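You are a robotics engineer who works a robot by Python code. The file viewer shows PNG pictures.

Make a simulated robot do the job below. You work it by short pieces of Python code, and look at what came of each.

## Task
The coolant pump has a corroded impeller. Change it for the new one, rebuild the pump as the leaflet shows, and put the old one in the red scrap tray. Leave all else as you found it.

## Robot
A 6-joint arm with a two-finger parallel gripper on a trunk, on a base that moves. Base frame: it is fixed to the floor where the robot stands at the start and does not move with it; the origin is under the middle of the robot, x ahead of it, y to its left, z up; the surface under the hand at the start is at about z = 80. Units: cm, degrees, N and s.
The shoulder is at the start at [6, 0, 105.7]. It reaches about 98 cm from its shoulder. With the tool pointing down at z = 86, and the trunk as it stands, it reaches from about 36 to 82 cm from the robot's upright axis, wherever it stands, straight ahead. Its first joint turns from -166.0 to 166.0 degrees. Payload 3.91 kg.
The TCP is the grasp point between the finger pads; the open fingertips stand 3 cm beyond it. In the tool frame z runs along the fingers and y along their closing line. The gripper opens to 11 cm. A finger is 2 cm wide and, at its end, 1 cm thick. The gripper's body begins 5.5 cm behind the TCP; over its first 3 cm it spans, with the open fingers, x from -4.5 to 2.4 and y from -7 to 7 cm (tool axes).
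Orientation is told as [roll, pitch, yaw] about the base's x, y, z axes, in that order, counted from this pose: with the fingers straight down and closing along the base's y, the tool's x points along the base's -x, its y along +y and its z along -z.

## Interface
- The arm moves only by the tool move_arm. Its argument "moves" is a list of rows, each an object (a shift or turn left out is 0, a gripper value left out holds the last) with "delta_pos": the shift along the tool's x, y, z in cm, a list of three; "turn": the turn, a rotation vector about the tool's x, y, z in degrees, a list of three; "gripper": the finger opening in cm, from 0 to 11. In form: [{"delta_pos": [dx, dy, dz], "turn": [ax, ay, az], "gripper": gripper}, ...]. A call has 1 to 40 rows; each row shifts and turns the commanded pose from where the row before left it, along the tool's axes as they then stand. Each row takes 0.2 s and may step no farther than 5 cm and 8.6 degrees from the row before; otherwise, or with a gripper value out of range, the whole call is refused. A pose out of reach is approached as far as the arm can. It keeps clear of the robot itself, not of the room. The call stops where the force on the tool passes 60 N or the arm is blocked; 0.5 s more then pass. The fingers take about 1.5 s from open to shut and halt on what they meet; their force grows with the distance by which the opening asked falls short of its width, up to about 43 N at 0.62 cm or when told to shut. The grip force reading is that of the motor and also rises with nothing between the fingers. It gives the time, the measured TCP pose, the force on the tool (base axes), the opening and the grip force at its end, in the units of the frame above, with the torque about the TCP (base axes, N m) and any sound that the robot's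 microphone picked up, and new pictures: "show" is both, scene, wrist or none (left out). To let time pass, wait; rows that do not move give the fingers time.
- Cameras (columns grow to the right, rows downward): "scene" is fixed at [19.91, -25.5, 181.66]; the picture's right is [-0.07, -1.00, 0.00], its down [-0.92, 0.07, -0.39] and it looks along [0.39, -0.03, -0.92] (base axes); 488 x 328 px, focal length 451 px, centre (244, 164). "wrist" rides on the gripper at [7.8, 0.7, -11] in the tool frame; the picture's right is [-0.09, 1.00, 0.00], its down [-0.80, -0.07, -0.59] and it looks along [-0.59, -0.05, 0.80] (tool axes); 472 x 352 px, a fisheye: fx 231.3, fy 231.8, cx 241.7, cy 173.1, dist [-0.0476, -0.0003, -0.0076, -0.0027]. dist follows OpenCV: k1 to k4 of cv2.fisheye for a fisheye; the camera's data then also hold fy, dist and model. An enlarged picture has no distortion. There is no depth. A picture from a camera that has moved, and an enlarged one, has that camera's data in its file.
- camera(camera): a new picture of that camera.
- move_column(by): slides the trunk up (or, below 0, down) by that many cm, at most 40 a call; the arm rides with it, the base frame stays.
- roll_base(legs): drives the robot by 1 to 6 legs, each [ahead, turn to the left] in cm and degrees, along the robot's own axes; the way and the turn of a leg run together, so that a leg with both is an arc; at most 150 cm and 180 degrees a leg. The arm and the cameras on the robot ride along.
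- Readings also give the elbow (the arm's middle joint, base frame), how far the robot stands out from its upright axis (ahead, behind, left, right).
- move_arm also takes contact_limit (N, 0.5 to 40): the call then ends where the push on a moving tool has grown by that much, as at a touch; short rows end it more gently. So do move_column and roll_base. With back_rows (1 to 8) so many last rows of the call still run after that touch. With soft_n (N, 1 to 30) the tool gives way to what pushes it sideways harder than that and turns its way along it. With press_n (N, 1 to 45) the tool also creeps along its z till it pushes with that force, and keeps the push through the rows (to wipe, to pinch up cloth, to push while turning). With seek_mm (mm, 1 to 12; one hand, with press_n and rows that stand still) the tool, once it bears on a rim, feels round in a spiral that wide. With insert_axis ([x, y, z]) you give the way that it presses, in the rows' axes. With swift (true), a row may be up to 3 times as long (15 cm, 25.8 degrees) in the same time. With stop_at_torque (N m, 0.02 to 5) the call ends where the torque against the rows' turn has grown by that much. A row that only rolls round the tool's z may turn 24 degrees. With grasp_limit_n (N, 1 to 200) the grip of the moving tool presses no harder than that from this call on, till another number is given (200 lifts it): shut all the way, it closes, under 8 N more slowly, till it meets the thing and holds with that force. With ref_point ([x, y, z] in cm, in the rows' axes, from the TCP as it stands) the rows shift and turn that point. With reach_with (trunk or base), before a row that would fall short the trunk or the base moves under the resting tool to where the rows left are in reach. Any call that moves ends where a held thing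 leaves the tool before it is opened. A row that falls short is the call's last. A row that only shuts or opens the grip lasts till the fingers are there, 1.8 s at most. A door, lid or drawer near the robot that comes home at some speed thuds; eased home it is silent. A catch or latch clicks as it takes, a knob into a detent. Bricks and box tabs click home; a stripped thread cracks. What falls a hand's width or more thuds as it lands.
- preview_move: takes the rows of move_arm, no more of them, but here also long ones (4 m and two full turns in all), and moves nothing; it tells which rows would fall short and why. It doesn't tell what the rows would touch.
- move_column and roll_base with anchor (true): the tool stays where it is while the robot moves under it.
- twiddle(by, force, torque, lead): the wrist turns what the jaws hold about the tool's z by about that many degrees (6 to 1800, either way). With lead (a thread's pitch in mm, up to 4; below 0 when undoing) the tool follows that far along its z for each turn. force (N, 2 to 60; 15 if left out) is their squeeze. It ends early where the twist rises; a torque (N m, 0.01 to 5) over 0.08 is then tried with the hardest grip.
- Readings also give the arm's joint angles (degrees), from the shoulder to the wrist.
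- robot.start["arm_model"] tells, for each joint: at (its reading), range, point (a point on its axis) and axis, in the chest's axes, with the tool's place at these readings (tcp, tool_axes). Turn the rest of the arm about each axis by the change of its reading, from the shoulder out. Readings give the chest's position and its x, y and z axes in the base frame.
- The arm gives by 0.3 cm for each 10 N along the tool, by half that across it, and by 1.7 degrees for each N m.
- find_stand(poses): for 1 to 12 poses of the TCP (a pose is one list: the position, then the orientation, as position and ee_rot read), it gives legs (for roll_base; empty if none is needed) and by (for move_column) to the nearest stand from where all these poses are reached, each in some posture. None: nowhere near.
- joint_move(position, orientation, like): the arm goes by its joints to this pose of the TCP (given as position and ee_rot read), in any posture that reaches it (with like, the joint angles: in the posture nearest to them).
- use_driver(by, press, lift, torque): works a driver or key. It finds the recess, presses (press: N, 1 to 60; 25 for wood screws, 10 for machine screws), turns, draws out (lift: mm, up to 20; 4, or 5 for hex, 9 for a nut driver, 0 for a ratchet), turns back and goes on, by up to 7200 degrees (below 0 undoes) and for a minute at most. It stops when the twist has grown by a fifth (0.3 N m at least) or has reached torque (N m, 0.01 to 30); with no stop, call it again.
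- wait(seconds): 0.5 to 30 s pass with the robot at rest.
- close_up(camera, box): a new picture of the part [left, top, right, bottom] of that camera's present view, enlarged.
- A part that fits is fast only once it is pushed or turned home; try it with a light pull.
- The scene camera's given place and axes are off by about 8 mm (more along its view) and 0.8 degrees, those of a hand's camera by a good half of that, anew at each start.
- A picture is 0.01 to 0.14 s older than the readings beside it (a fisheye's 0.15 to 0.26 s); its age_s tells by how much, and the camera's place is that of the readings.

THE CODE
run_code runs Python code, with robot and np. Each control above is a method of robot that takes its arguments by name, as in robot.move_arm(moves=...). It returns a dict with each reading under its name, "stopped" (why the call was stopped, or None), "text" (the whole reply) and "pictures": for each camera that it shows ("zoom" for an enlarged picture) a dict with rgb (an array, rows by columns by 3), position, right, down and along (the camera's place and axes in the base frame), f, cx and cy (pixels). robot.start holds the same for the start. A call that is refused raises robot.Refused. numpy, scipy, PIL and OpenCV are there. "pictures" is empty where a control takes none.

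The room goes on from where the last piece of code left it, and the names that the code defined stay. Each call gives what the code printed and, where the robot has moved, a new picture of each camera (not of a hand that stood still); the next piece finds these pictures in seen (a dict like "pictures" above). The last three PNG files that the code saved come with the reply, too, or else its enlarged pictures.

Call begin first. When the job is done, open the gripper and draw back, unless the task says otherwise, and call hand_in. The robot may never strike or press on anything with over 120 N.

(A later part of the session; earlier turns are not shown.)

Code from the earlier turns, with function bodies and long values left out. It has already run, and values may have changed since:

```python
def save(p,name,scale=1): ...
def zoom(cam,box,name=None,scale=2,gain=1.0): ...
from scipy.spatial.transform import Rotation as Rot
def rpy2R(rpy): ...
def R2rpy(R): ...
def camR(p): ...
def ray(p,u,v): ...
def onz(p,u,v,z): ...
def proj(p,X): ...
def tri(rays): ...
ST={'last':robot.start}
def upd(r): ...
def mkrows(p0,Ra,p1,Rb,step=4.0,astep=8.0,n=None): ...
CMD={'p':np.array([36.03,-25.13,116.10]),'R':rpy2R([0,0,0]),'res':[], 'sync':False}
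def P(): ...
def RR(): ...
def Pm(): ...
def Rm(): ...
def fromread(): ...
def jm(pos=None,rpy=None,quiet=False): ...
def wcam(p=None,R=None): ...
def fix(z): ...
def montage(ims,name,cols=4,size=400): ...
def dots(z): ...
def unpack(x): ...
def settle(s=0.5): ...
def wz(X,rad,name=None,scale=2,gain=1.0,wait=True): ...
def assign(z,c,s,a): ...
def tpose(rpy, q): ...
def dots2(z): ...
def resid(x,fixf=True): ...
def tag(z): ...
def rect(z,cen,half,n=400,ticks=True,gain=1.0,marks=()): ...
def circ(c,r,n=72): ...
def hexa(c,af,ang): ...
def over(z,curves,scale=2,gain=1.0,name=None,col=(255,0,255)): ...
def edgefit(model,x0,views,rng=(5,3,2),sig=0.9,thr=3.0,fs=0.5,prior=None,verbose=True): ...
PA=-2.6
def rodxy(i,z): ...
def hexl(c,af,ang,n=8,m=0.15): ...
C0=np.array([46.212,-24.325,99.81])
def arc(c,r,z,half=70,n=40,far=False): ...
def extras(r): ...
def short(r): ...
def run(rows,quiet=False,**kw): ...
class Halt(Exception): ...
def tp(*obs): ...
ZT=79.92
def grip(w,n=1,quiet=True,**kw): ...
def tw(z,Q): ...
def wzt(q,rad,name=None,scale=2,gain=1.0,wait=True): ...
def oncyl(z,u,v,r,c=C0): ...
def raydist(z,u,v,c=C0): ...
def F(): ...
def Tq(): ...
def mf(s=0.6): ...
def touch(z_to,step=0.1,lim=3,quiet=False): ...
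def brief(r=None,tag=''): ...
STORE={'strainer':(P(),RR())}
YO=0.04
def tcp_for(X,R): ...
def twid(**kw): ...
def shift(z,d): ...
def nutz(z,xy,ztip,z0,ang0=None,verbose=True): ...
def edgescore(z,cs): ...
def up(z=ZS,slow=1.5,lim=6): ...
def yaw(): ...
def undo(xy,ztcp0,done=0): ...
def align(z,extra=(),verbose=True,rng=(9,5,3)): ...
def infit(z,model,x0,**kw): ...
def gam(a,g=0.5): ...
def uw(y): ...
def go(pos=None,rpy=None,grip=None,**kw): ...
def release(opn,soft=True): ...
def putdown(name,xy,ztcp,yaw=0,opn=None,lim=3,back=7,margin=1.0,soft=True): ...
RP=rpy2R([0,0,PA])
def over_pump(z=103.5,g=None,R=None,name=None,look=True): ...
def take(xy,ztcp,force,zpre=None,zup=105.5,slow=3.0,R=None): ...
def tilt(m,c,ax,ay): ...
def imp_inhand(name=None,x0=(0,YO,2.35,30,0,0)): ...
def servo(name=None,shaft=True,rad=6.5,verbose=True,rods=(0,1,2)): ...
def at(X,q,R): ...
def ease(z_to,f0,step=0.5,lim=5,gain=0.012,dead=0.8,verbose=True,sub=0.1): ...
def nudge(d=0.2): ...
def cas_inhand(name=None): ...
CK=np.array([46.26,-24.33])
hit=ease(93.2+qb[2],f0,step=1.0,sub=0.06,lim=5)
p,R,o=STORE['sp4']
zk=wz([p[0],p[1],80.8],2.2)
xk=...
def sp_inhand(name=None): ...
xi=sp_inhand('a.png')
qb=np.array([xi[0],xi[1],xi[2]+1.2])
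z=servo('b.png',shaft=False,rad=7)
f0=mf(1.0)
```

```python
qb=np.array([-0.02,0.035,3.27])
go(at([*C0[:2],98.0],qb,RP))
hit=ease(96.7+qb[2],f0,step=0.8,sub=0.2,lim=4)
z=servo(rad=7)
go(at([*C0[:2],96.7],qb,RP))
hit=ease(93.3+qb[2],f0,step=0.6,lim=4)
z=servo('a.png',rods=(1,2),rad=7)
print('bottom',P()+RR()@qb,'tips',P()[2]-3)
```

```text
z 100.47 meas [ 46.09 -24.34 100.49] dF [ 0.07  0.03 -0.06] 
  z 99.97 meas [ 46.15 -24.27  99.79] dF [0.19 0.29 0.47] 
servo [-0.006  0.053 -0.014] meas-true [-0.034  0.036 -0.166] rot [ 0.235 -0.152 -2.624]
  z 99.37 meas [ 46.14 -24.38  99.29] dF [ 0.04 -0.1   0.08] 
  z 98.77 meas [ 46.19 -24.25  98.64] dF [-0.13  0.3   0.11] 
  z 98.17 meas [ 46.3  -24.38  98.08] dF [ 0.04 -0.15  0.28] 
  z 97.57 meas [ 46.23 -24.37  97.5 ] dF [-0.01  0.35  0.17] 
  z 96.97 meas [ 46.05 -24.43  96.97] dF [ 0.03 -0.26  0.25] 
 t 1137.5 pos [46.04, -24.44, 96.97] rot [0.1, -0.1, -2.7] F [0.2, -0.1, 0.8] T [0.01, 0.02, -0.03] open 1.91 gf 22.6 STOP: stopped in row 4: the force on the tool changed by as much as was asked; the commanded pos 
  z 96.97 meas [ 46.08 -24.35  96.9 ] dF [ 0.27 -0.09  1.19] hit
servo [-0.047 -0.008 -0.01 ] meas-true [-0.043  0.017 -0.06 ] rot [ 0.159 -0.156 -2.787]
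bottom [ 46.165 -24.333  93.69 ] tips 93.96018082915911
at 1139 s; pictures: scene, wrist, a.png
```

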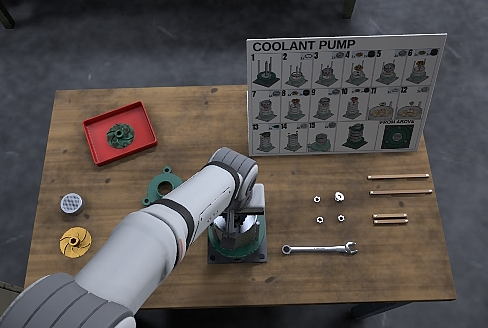

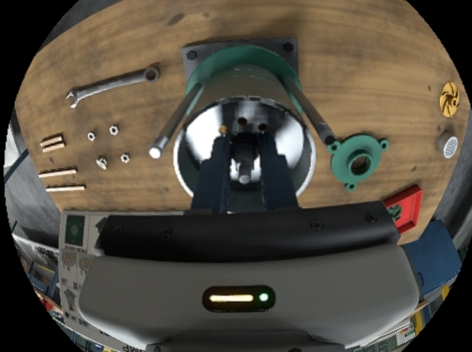

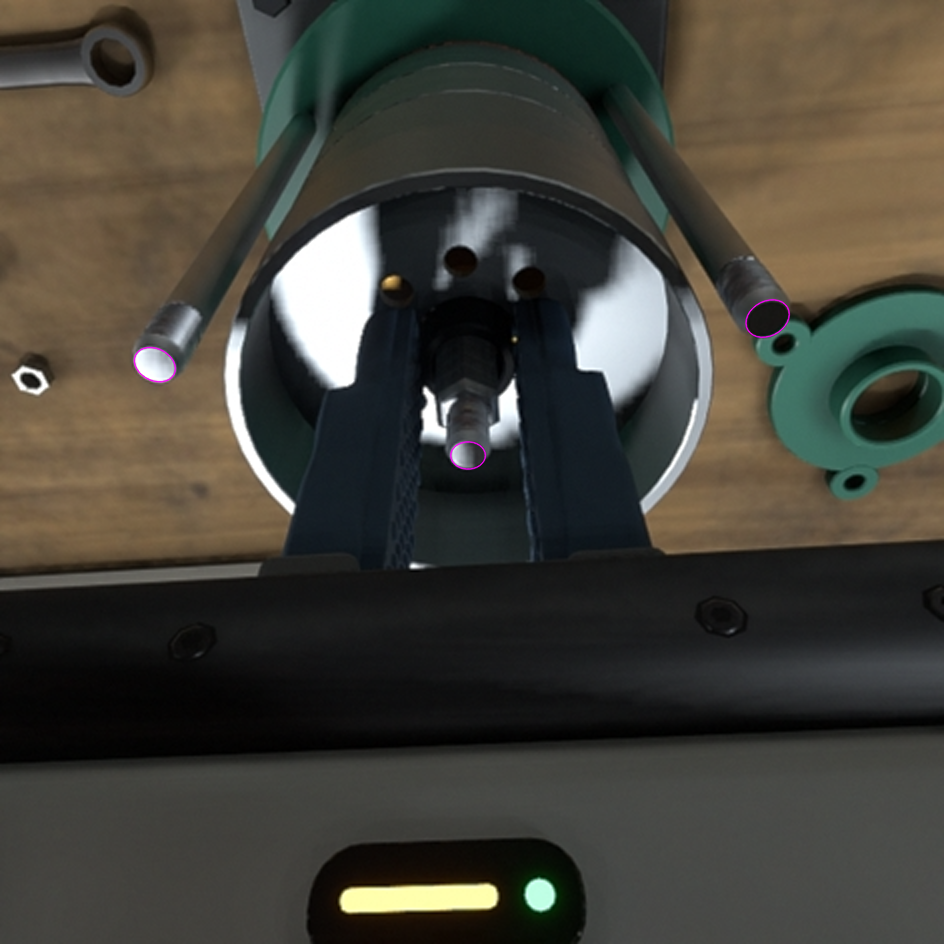

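```python
go(P()+[0,0,0.05])
release(2.9)
up(z=102.5,slow=4)
z=over_pump(102.5,4.45)
z2=wz([C0[0],C0[1],95.3],2.4,wait=False);z2['tp']=z['tp'].copy();fix(z2);z2['rgb']=gam(z2['rgb'])
xs2=edgefit(lambda x,z:[arc([x[0],x[1],x[2]],0.995,z,100)],np.r_[C0[:2],94.76],[z2],rng=(6,4,2),prior=[0.02,0.02,1])
over(z2,[circ([C0[0],C0[1],94.763],0.995),circ([46.2,-24.32,93.9],1.134)],name='a.png')
p,R,o=STORE['imp4']
go([C0[0],C0[1],104.5]);go([p[0],p[1],104.5],R,grip=3.2);go([p[0],p[1],88.5]);jm()
zn=wz([p[0],p[1],81],4.2)
xn=edgefit(lambda x,z:hexl([x[0],x[1],81.5],1.26,x[2])+[circ([x[0],x[1],80.11],3.565)],[p[0],p[1],29],[zn],rng=(10,5,3))
Rn=rpy2R([0,0,xn[2]-30])
take(xn,83.88,200,zpre=86,slow=1.0,zup=105.5,R=Rn)
go([47,-8,105.5],RP)
xi=imp_inhand('b.png')
```

```text
servo [-0.033  0.032  0.016] meas-true [-0.057  0.053 -0.046] rot [ 0.099 -0.123 -2.701]
fit [ 46.212 -24.331  94.781] n 40 med 0.39
 t 1152.2 pos [46.91, 13.07, 88.46] rot [0.1, -0.1, -2.6] F [0.0, -0.5, 0.0] T [0.04, -0.05, -0.02] open 3.22 gf 0.0  
fit [47.052 13.05  29.361] n 111 med 0.19
gripped t 1158.0 pos [47.05, 12.96, 83.82] rot [0.1, 0.0, -0.8] F [-0.2, 1.3, -0.7] T [-0.02, 0.01, 0.01] open 2.07 gf 43.2  {'mean force': [-0.09, 0.34, -0.06]}
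lift [-0.37  0.   -1.  ] {'mean force': [-0.37, 0.0, -1.0]}
fit [-0.023  0.038  2.337 30.063  0.359 -0.033] n 108 med 0.09
at 1164 s; pictures: scene, wrist, a.png, b.png
```

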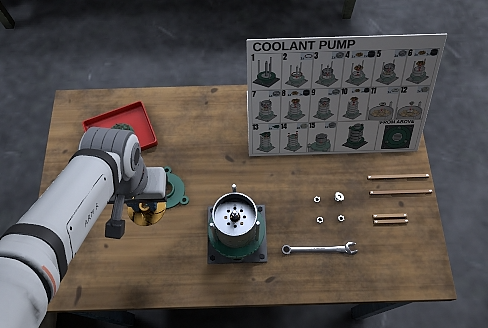

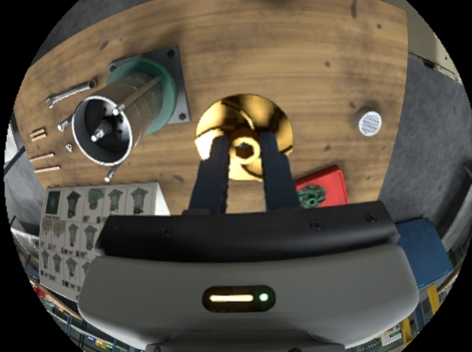

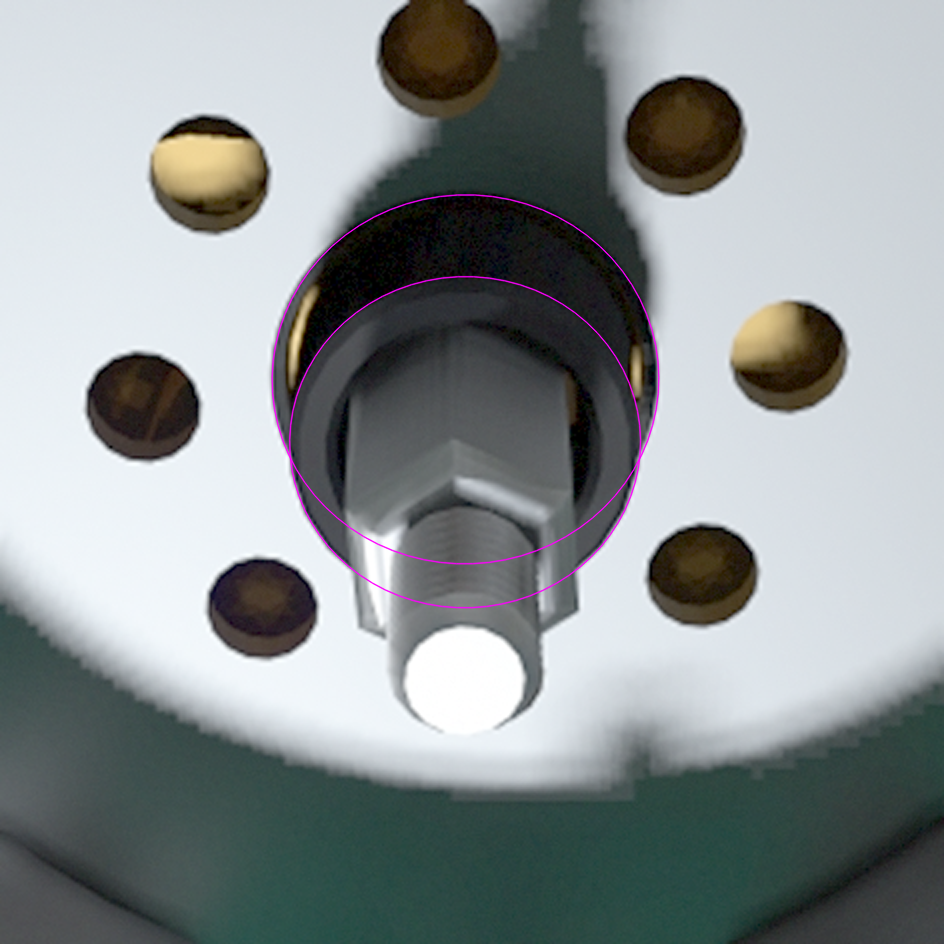

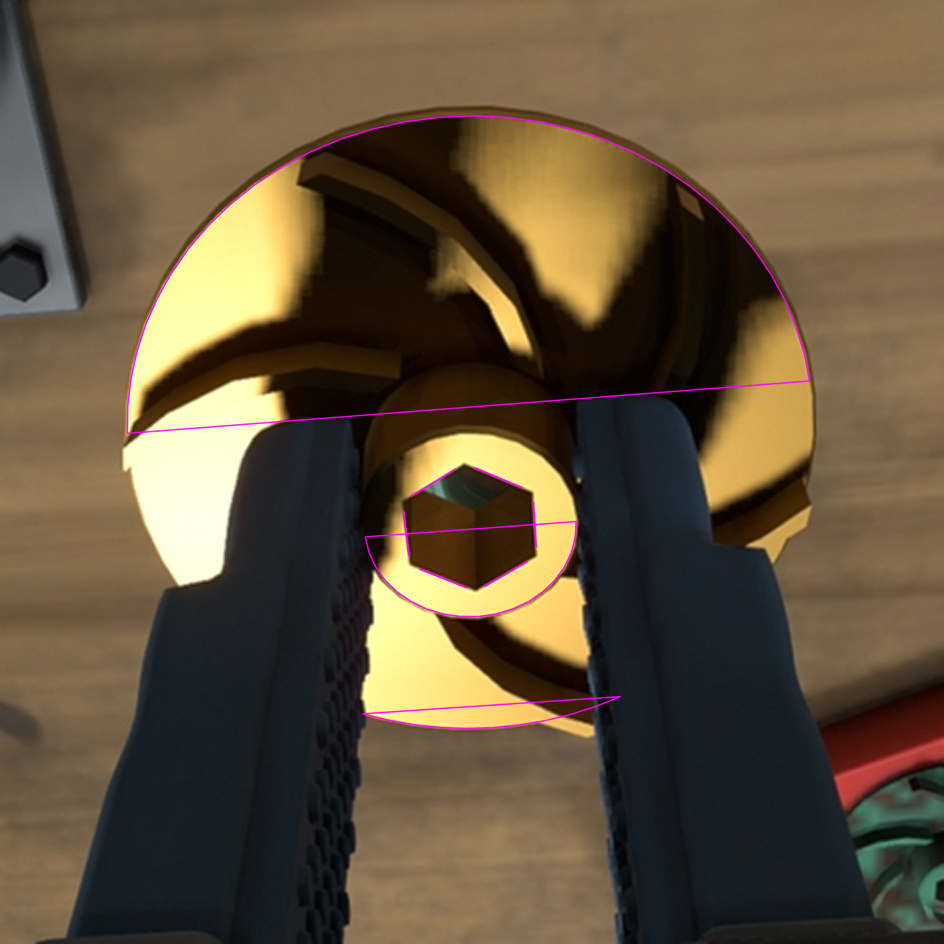

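```python
qb=np.array([xi[0],xi[1],xi[2]+1.59])
go(at([C0[0],C0[1],101.5],qb,RP));go(at([C0[0],C0[1],98.8],qb,RP));jm(quiet=True)
z=servo(shaft=False,rad=7)
go(at([C0[0],C0[1],98.0],qb,RP))
f0=mf(1.0);print(f0)
assert not ease(96.6+qb[2],f0,step=0.8)
z=servo(shaft=False,rad=7)
go(at([C0[0],C0[1],96.6],qb,RP))
hit=ease(94.4+qb[2],f0,step=0.5)
z=servo(rods=(1,2),rad=7)
zb=P()[2]-qb[2];print('bottom',zb)
assert hit and abs(zb-94.82)<0.15
nudge(0.2)
release(3.1)
up(z=103.5,slow=2.5)
z=over_pump(103.5,5,name='a.png')
x3=edgefit(lambda x,z:[arc(x[:3],3.565,z,179)],np.r_[C0[:2],95.03],[z],rng=(6,4,2))
xr3=edgefit(lambda x,z:[circ(x[:3],4.21)],np.r_[C0[:2],96.4],[z],rng=(6,4,2))
WV=[]
W0_=np.array([53.4,-49.5,80.6])
go([50,-44,104])
for yw,q in((0,[0,0,7.5]),(-70,[0,0,7.5]),(70,[0,0,7.5]),(0,[4,0,7.5])):
    R2=rpy2R([0,0,yw]);go(at(W0_,q,R2)+[0,0,3],R2);go(at(W0_,q,R2));jm(quiet=True)
    WV.append(wz(W0_,2.3))
montage([z['rgb'] for z in WV],'b.png',2,800)
```

```text
servo [0.033 0.037 0.042] meas-true [-0.02   0.035  0.001] rot [ 0.179  0.008 -2.467]
[-0.18  0.1  -1.1 ]
  z 101.13 meas [ 46.13 -24.39 100.98] dF [ 0.2  -0.18 -0.22] 
  z 100.53 meas [ 46.17 -24.39 100.52] dF [ 0.35 -0.12 -0.26] 
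servo [-0.05   0.023 -0.005] meas-true [ 0.042 -0.051 -0.002] rot [ 0.064  0.065 -2.491]
  z 100.03 meas [ 46.23 -24.38  99.97] dF [0.31 0.01 0.12] 
  z 99.53 meas [ 46.22 -24.52  99.46] dF [ 0.12 -0.18  0.35] 
  z 99.03 meas [ 46.21 -24.44  99.02] dF [-0.07  0.1  -0.16] 
  z 98.53 meas [ 46.27 -24.42  98.67] dF [-0.07  0.01  3.9 ] 
  z 98.33 meas [ 46.27 -24.42  98.66] dF [0.01 0.34 8.61] 
servo [ 0.026 -0.025  0.39 ] meas-true [ 0.057 -0.033 -0.057] rot [ 0.174 -0.04  -2.489]
Traceback (most recent call last):
  File "code61", line 11, in <module>
    z=servo(rods=(1,2),rad=7)
  File "code53", line 9, in servo
    if np.linalg.norm(d)>0.35: raise Halt('servo off')
                               ^^^^^^^^^^^^^^^^^^^^^^^
Halt: servo off
at 1185 s; pictures: scene, wrist, 885_zoom.png, 893_zoom.png, 906_zoom.png
```

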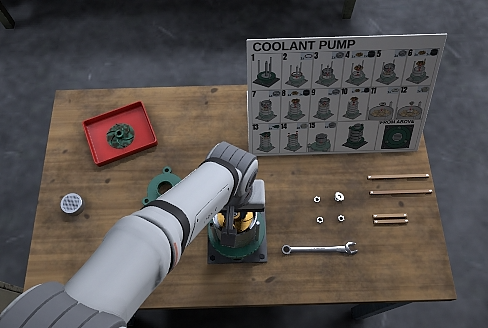

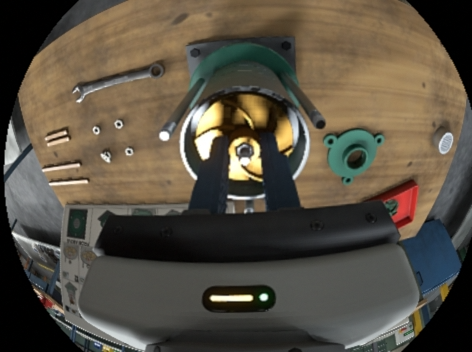

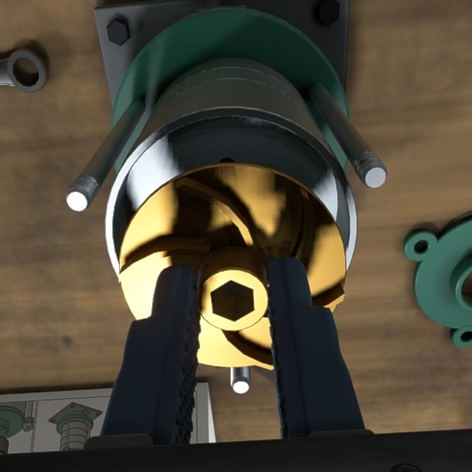

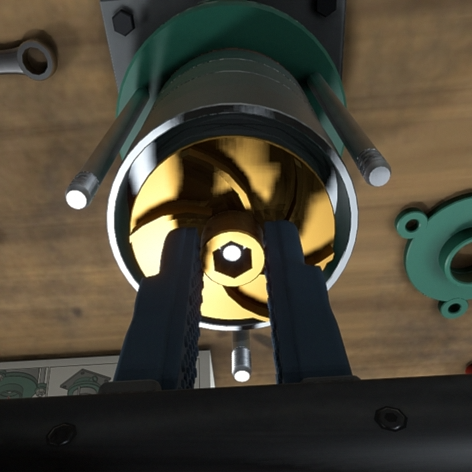

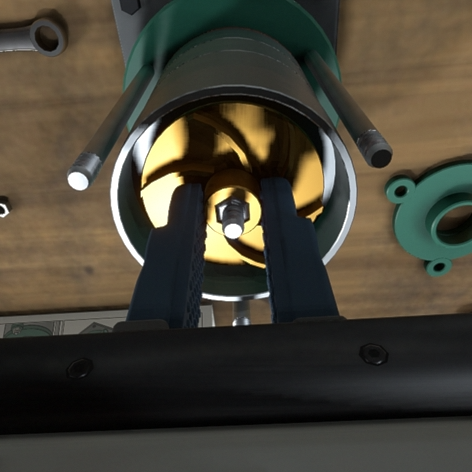

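```python
go(P()+[0,0,0.36]);print(mf())
release(3.1)
up(z=103.5,slow=2.5)
z=over_pump(103.5,5,name='a.png')
x3=edgefit(lambda x,z:[arc(x[:3],3.565,z,179)],np.r_[C0[:2],95.03],[z],rng=(6,4,2))
xr3=edgefit(lambda x,z:[circ(x[:3],4.21)],np.r_[C0[:2],96.4],[z],rng=(6,4,2))
WV=[]
W0_=np.array([53.4,-49.5,80.6])
go([50,-44,104])
for yw,q in((0,[0,0,7.5]),(-60,[0,0,7.5]),(60,[0,0,7.5]),(0,[4,0,7.5])):
    R2=rpy2R([0,0,yw]);go(at(W0_,q,R2)+[0,0,3],R2);go(at(W0_,q,R2));jm(quiet=True)
    WV.append(wz(W0_,2.3))
montage([z['rgb'] for z in WV],'b.png',2,800)
```

```text
[0.09 0.42 0.82]
servo [ 0.015 -0.012 -0.004] meas-true [ 0.025  0.027 -0.006] rot [ 0.122  0.072 -2.472]
fit [ 46.204 -24.341  95.076] n 32 med 0.19
fit [ 46.185 -24.33   96.395] n 64 med 0.26
at 1211 s; pictures: scene, wrist, a.png, b.png
```

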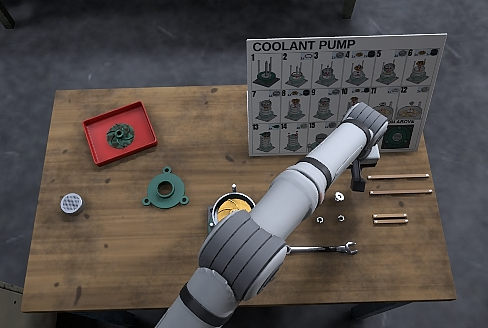

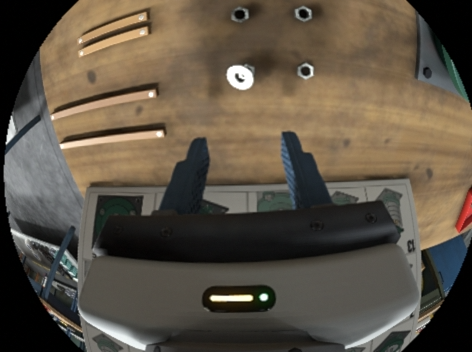

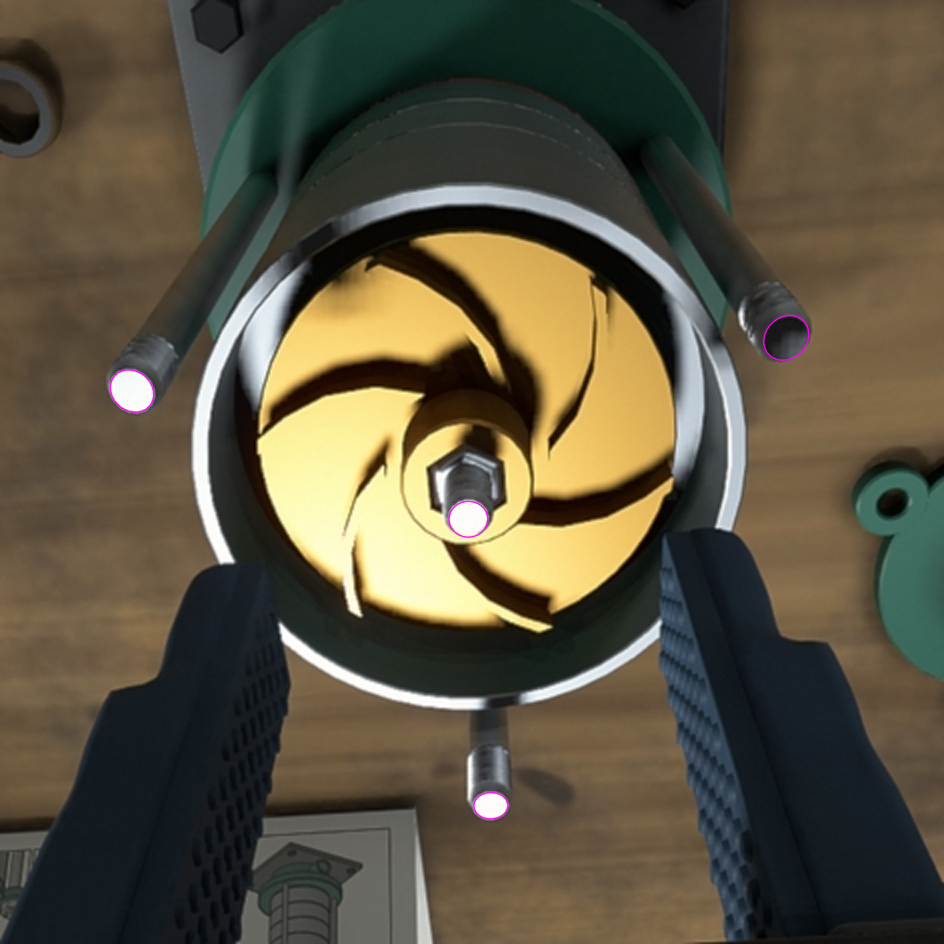

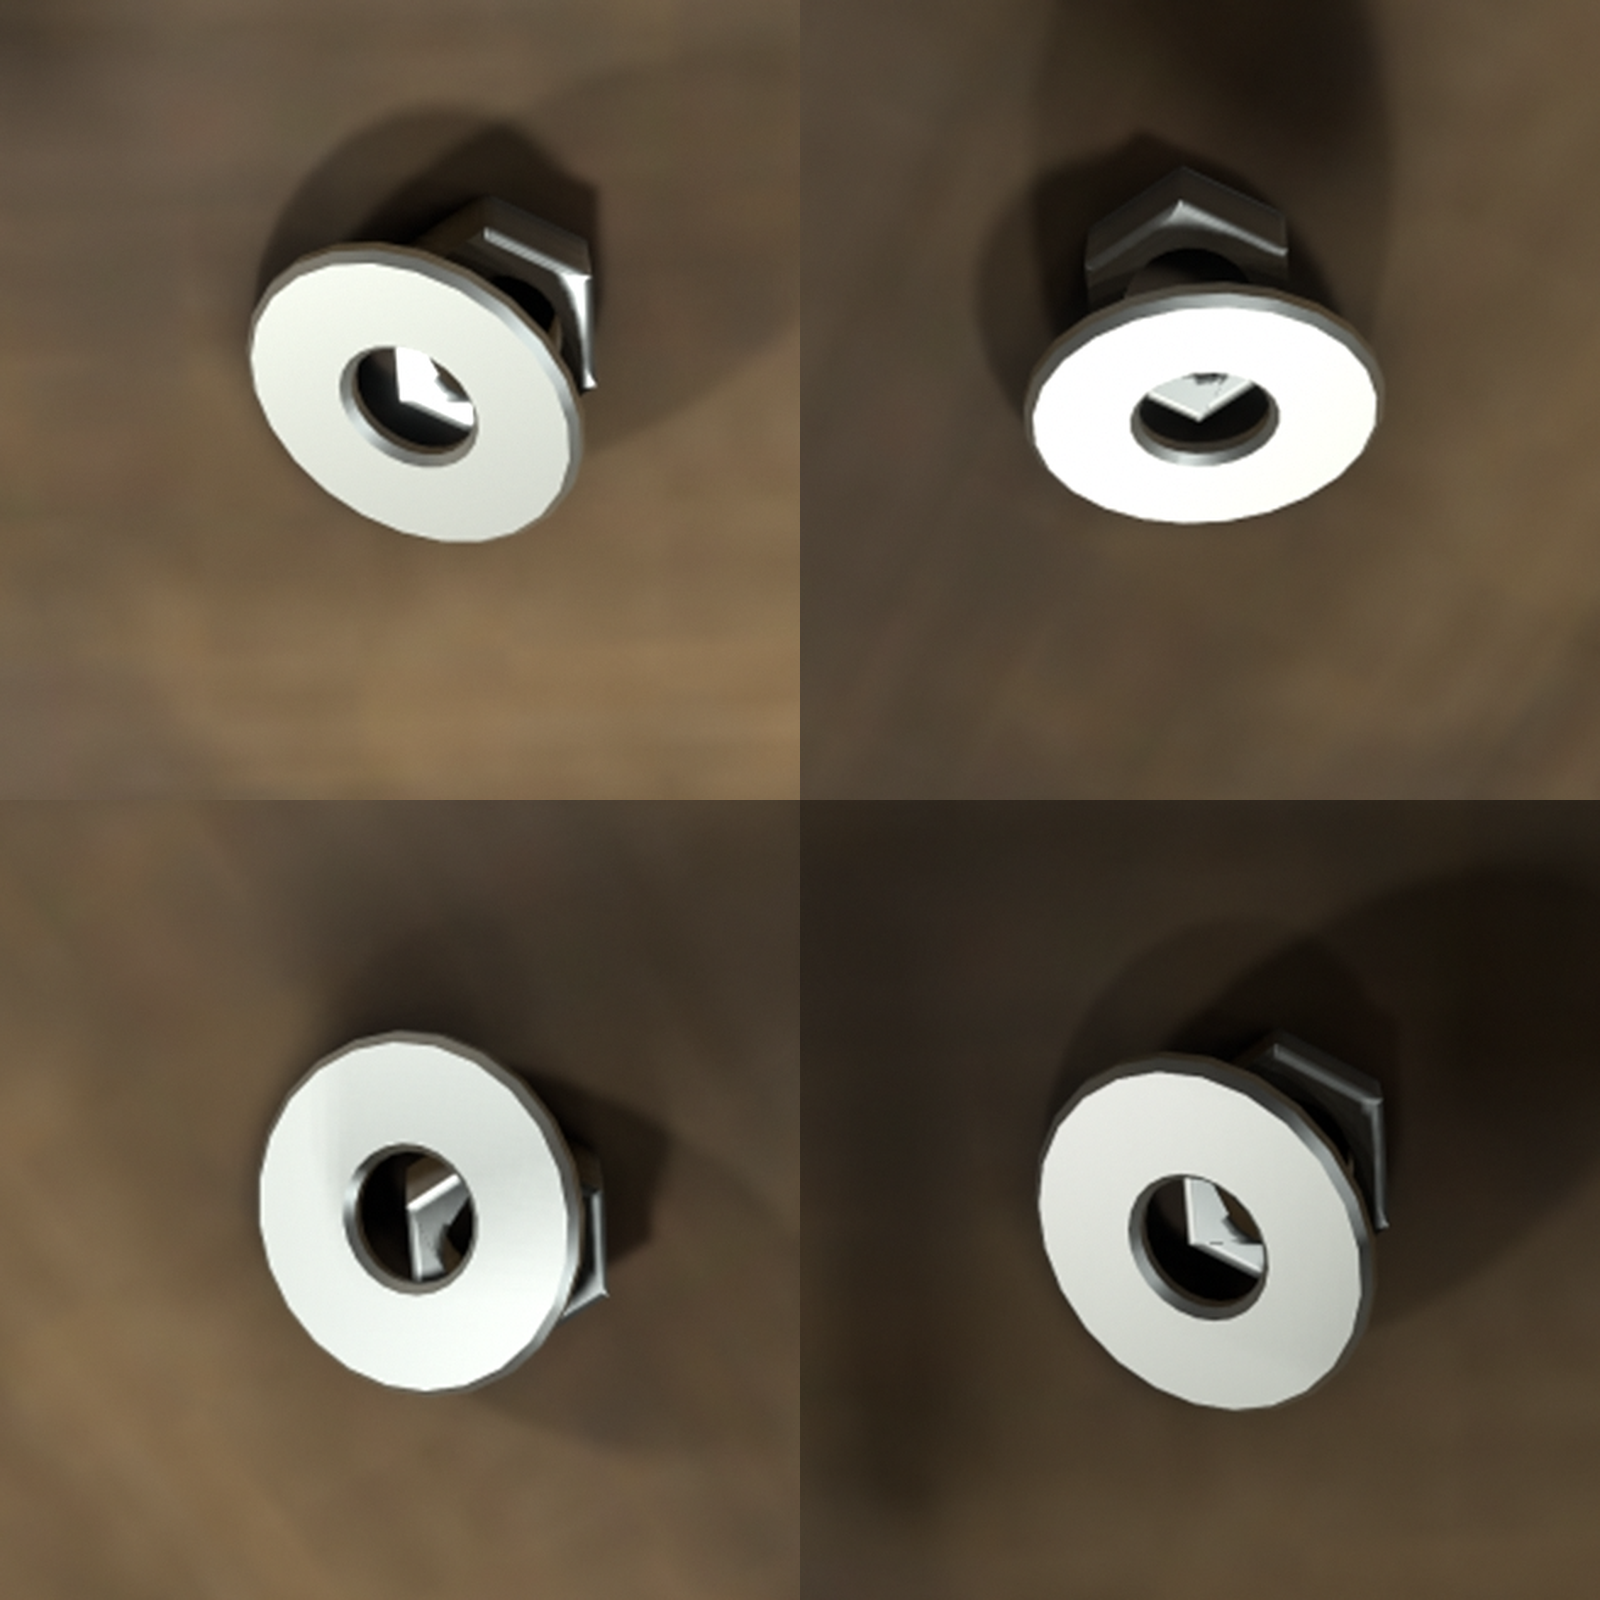

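```python
go([53.4,-49.5,92])
k=472/800
X,e=tp((WV[0],409,406),(WV[1],405,420),(WV[2],410,419),(WV[3],398,447));print(X,e)
def wmodel(x,z=None):
    c=np.array(x[:3]);return [tilt(circ(c,x[5],48),c,x[3],x[4]),tilt(circ(c,x[6],30),c,x[3],x[4])]
xw=edgefit(wmodel,np.r_[X,26,15,1.13,0.48],WV,rng=(12,6,3,2))
nW=Rot.from_rotvec([xw[3],xw[4],0],degrees=True).apply([0,0,1]);print(nW,np.degrees(np.arccos(nW[2])),np.degrees(np.arctan2(nW[1],nW[0])))
montage([over(z,wmodel(xw)) for z in WV],'b.png',2,600)
```

```text
[ 53.395 -49.456  80.676] [0.02 0.01 0.04 0.05]
fit [ 53.365 -49.448  80.723  24.788  15.647   1.134   0.493] n 233 med 0.54
[ 0.261 -0.414  0.872] 29.313383592184813 -57.739431150245544
at 1212 s; pictures: scene, wrist, b.png
```

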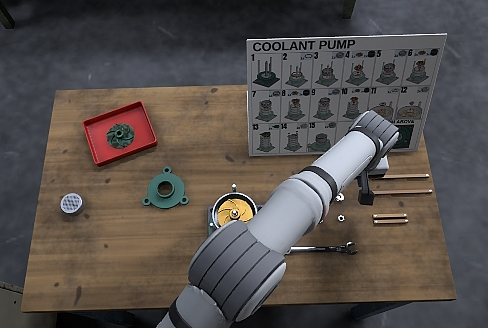

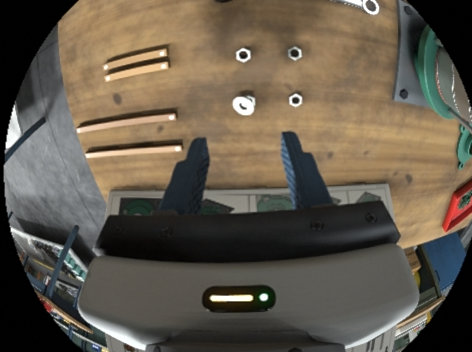

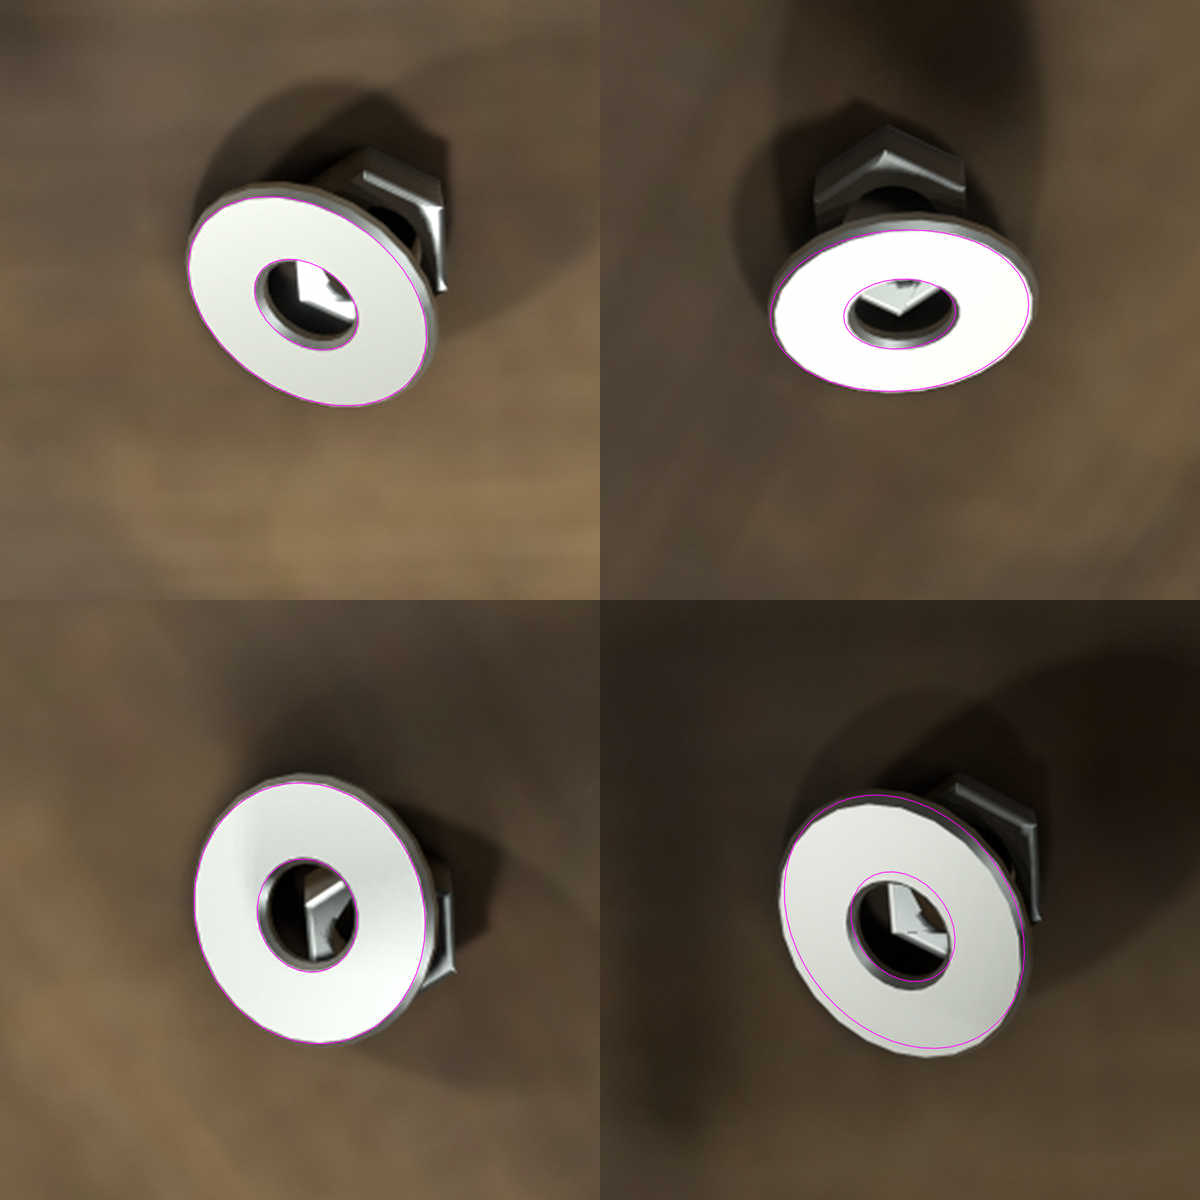

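```python
WC=np.array([53.34,-49.41,80.63])
Rw=rpy2R([0,17,-57.7]);print(-Rw[:,2])
qw=np.array([-0.1,YO,2.72])
pw=at(WC,qw,Rw)
print(robot.preview_move(moves=mkrows(P(),RR(),pw-Rw[:,2]*4,Rw))['text'])
go(pw-Rw[:,2]*3.0+[0,0,2],Rw,grip=3.3,step=2,astep=5,contact_limit=8);assert not ST['last']['stopped']
go(pw-Rw[:,2]*2.0);jm()
z=wz(WC,2.3)
d=edgefit(lambda x,z_:[m+[x[0],x[1],0] for m in wmodel(xw)],[0,0],[z],rng=(12,6,3))
shift(z,[-d[0],-d[1],0]);print(z['tp']-P());CMD['p']=z['tp'].copy()
go(pw-Rw[:,2]*1.0)
r=go(pw,step=0.1,contact_limit=3,quiet=False)
wz(WC,2.3,'a.png');
```

```text
[ 0.156 -0.247  0.956]
every row is in reach
 t 1215.9 pos [54.0, -50.5, 85.12] rot [0.1, 16.9, -57.8] F [0.7, -0.1, -0.9] T [-0.03, 0.04, -0.02] open 3.26 gf 0.1  
fit [ 0.027 -0.076] n 78 med 0.25
[-0.031  0.086 -0.009]
 t 1219.6 pos [53.62, -50.16, 83.13] rot [0.1, 16.9, -57.8] F [-0.1, 0.5, -0.4] T [-0.02, -0.01, 0.0] open 3.26 gf 0.0
at 1220 s; pictures: scene, wrist, a.png
```

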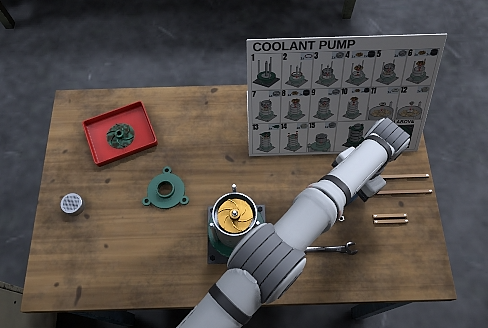

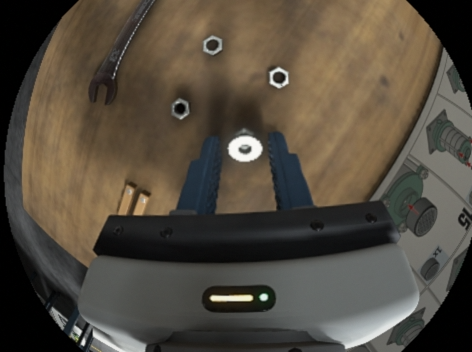

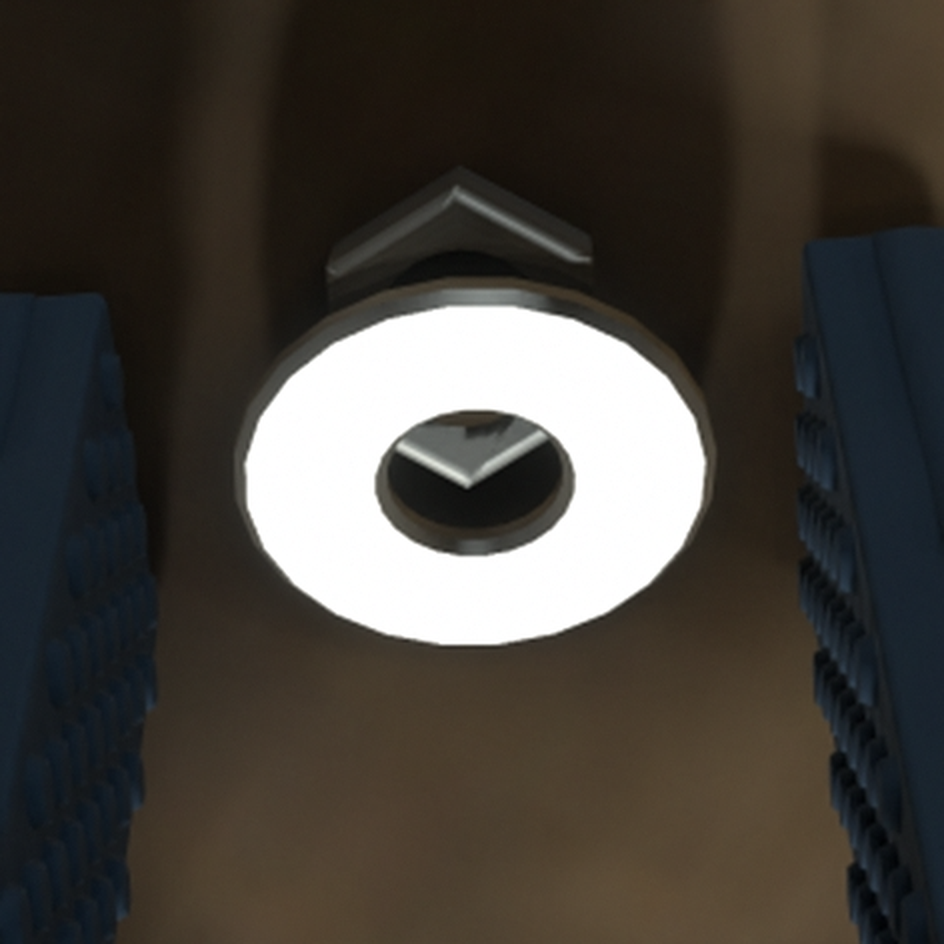

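```python
grip(0,grasp_limit_n=15,quiet=False);settle();brief()
go(P()+[0,0,1.5],step=0.3);go(P()+[-2,3,6],[0,0,-40],step=2,astep=5)
go([50,-40,104],[0,0,PA])
zw1=wzt([0,0,2.7],2.0);brief()
def wm2(x):
    c=np.array(x[:3]);return [tilt(circ(c,1.134,48),c,x[3],x[4]),tilt(circ(c,0.493,30),c,x[3],x[4])]
xin=infit(zw1,wm2,[-0.1,YO,2.63,0,12],rng=(20,12,6,3,2))
over(zw1,[tw(zw1,m) for m in wm2(xin)],name='a.png');
```

```text
t 1221.4 pos [53.81, -50.17, 83.21] rot [0.1, 16.9, -57.8] F [0.0, -0.4, -0.3] T [0.03, -0.02, 0.01] open 2.29 gf 12.5  {'mean force': [-0.02, 0.06, 0.31]}
 t 1222.0 pos [53.81, -50.16, 83.21] rot [0.1, 16.9, -57.8] F [-0.9, -0.1, 0.5] T [-0.01, -0.03, -0.02] open 2.29 gf 12.9  {'mean force': [0.04, -0.29, 0.19]}
 t 1226.7 pos [50.01, -39.93, 103.95] rot [0.1, 0.0, -2.8] F [-0.9, 0.2, 0.1] T [-0.01, 0.01, 0.02] open 2.29 gf 12.6  {'mean force': [-0.33, 0.0, -0.19]}
fit [-0.134  0.04   2.679  0.165 11.252] n 77 med 0.19
at 1227 s; pictures: scene, wrist, a.png
```

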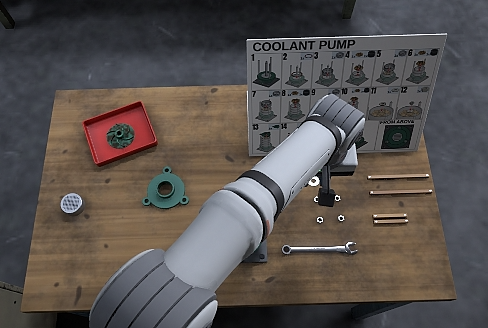

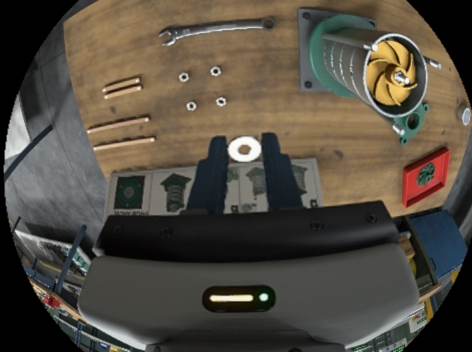

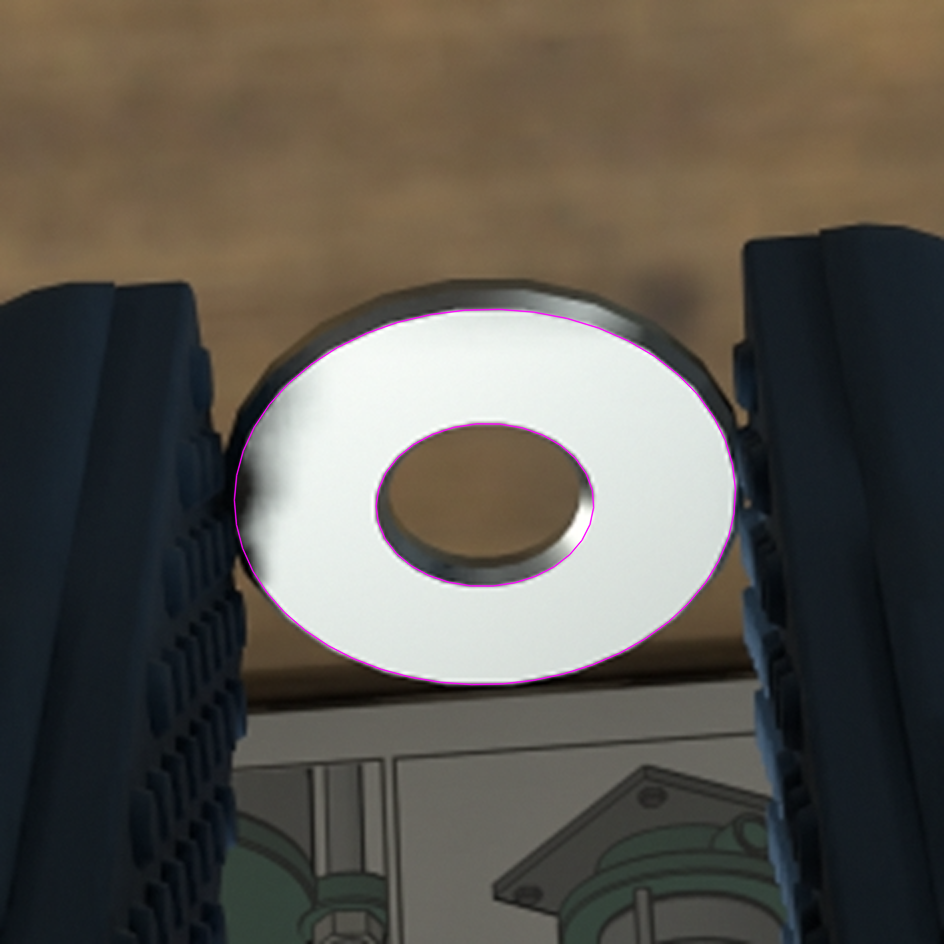

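```python
Rl=RP@Rot.from_rotvec([xin[3],xin[4],0],degrees=True).as_matrix().T;print(R2rpy(Rl))
qt=xin[:3].copy()
go(at([C0[0],C0[1],101.5],qt,Rl),Rl);go(at([C0[0],C0[1],99.0],qt,Rl));jm()
z=servo(shaft=False,rad=7)
go(at([C0[0],C0[1],98.15],qt,Rl))
z=servo('a.png',shaft=False,rad=7)
go(at([C0[0],C0[1],98.05],qt,Rl))
f0=mf(1.0)
hit=touch(at([C0[0],C0[1],97.2],qt,Rl)[2],step=0.06,lim=2.5);print(hit,mf()-f0)
zw1=wzt([0,0,2.7],2.0,'b.png')
```

```text
[  0.167 -11.251  -2.616]
 t 1229.6 pos [45.67, -24.37, 101.64] rot [0.1, -11.0, -2.4] F [0.1, 0.7, 0.0] T [0.02, 0.05, -0.01] open 2.29 gf 13.1  
servo [0.001 0.012 0.07 ] meas-true [ 0.112 -0.038 -0.032] rot [  0.183 -11.077  -2.416]
servo [0.024 0.002 0.045] meas-true [-0.02   0.051 -0.056] rot [  0.177 -11.022  -2.463]
False [-0.21  0.09 -0.04]
at 1237 s; pictures: scene, wrist, a.png, b.png
```

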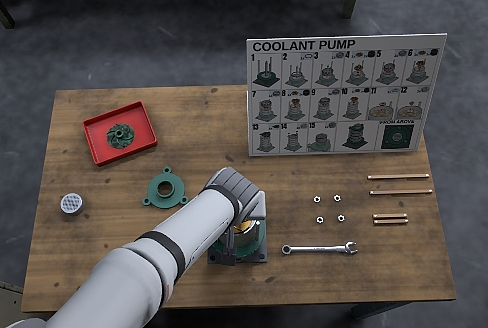

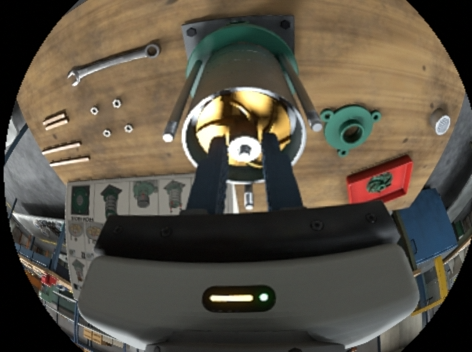

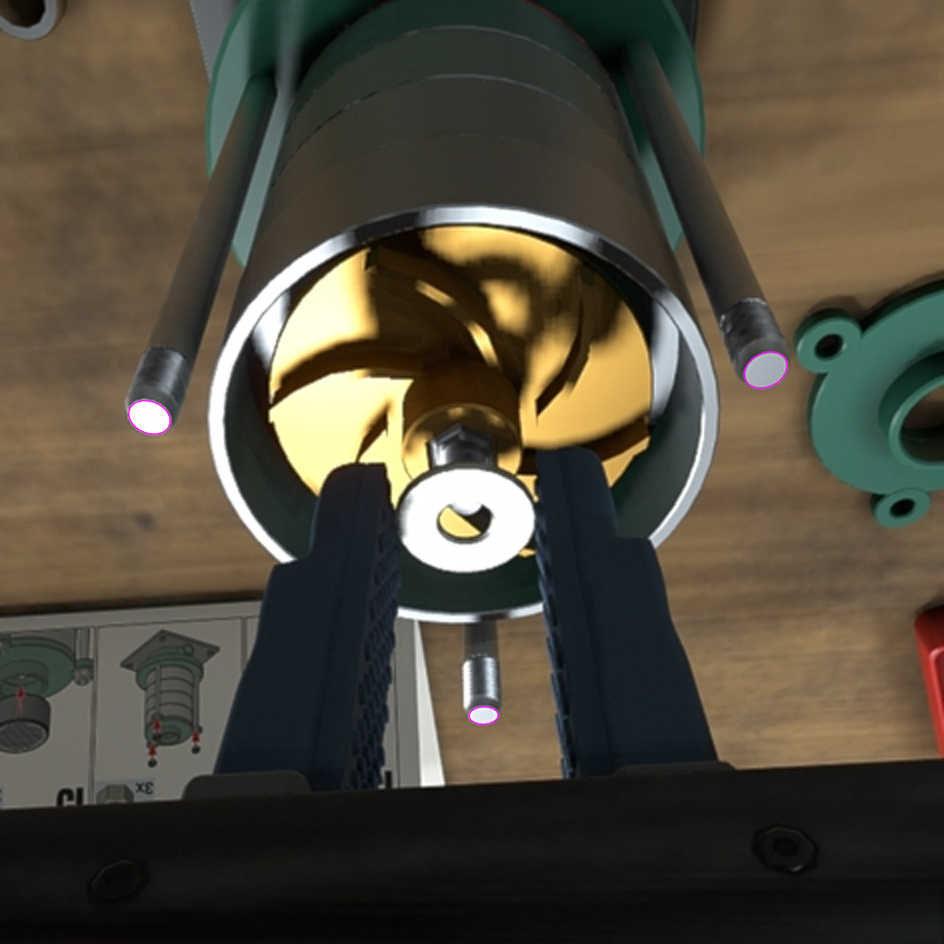

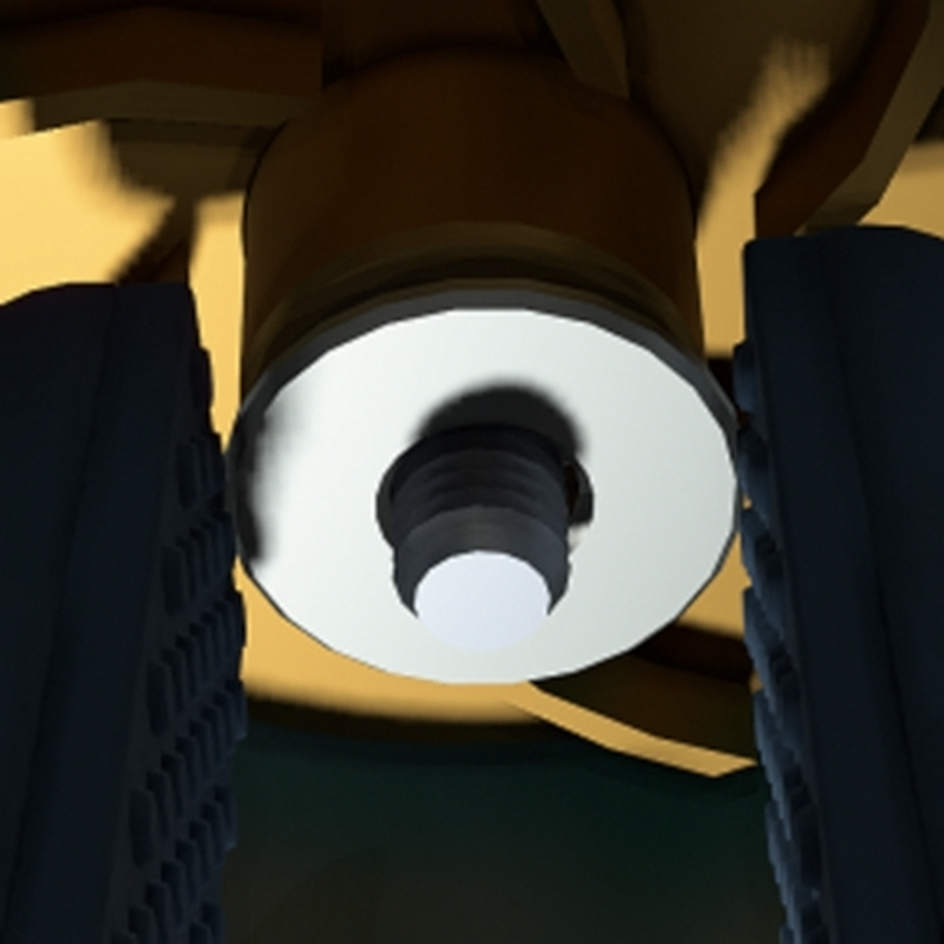

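```python
hit=touch(at([C0[0],C0[1],96.52],qt,Rl)[2],step=0.06,lim=2.5);print(hit,mf()-f0,P()+RR()@qt)
release(3.3)
up(z=103,slow=2.0)
z=over_pump(103.5,5,name='a.png')
xw2=edgefit(lambda x,z:[arc(x[:3],1.137,z,130,far=True)],np.r_[C0[:2],96.58],[z],rng=(4,3,2),prior=[.1,.1,.1])
def find_nut(name,ang=30):
    p,R,o=STORE[name]
    go([P()[0],P()[1],max(P()[2],104)]);go([p[0]-1,p[1]+3,104],[0,0,0],grip=2.4);go([p[0],p[1],87.5]);jm(quiet=True)
    zn=wz([p[0],p[1],80.5],2.0)
    best=None
    for a0 in (ang,ang+20,ang+40):
        x=edgefit(lambda x,z:hexl([x[0],x[1],ZT+0.65],1.27,x[2]),[p[0],p[1],a0],[zn],rng=(25,12,6,3),verbose=False)
        sc=edgescore(zn,hexl([x[0],x[1],ZT+0.65],1.27,x[2]))
        if best is None or sc>best[0]: best=(sc,x)
    x=best[1];x[2]=x[2]%60;print('nut',x)
    over(zn,[hexa([x[0],x[1],ZT+0.65],1.27,x[2])],name='b.png')
    CMD['p']=zn['tp'].copy()
    return x
xn=find_nut('nutS')
```

```text
t 1239.5 pos [45.64, -24.35, 99.22] rot [0.1, -11.0, -2.4] F [0.7, 0.0, 0.4] T [0.02, 0.0, -0.03] open 2.29 gf 12.9 STOP: stopped in row 9: the force on the tool changed by as much as was asked; the commanded pos 
True [0.22 0.04 0.89] [ 46.212 -24.325  96.618]
servo [0.    0.016 0.059] meas-true [-0.031 -0.001 -0.059] rot [-0.186 -0.15  -2.398]
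fit [ 46.269 -24.303  96.574] n 43 med 0.25
nut [ 53.026 -49.063  31.802]
at 1252 s; pictures: scene, wrist, a.png, b.png
```

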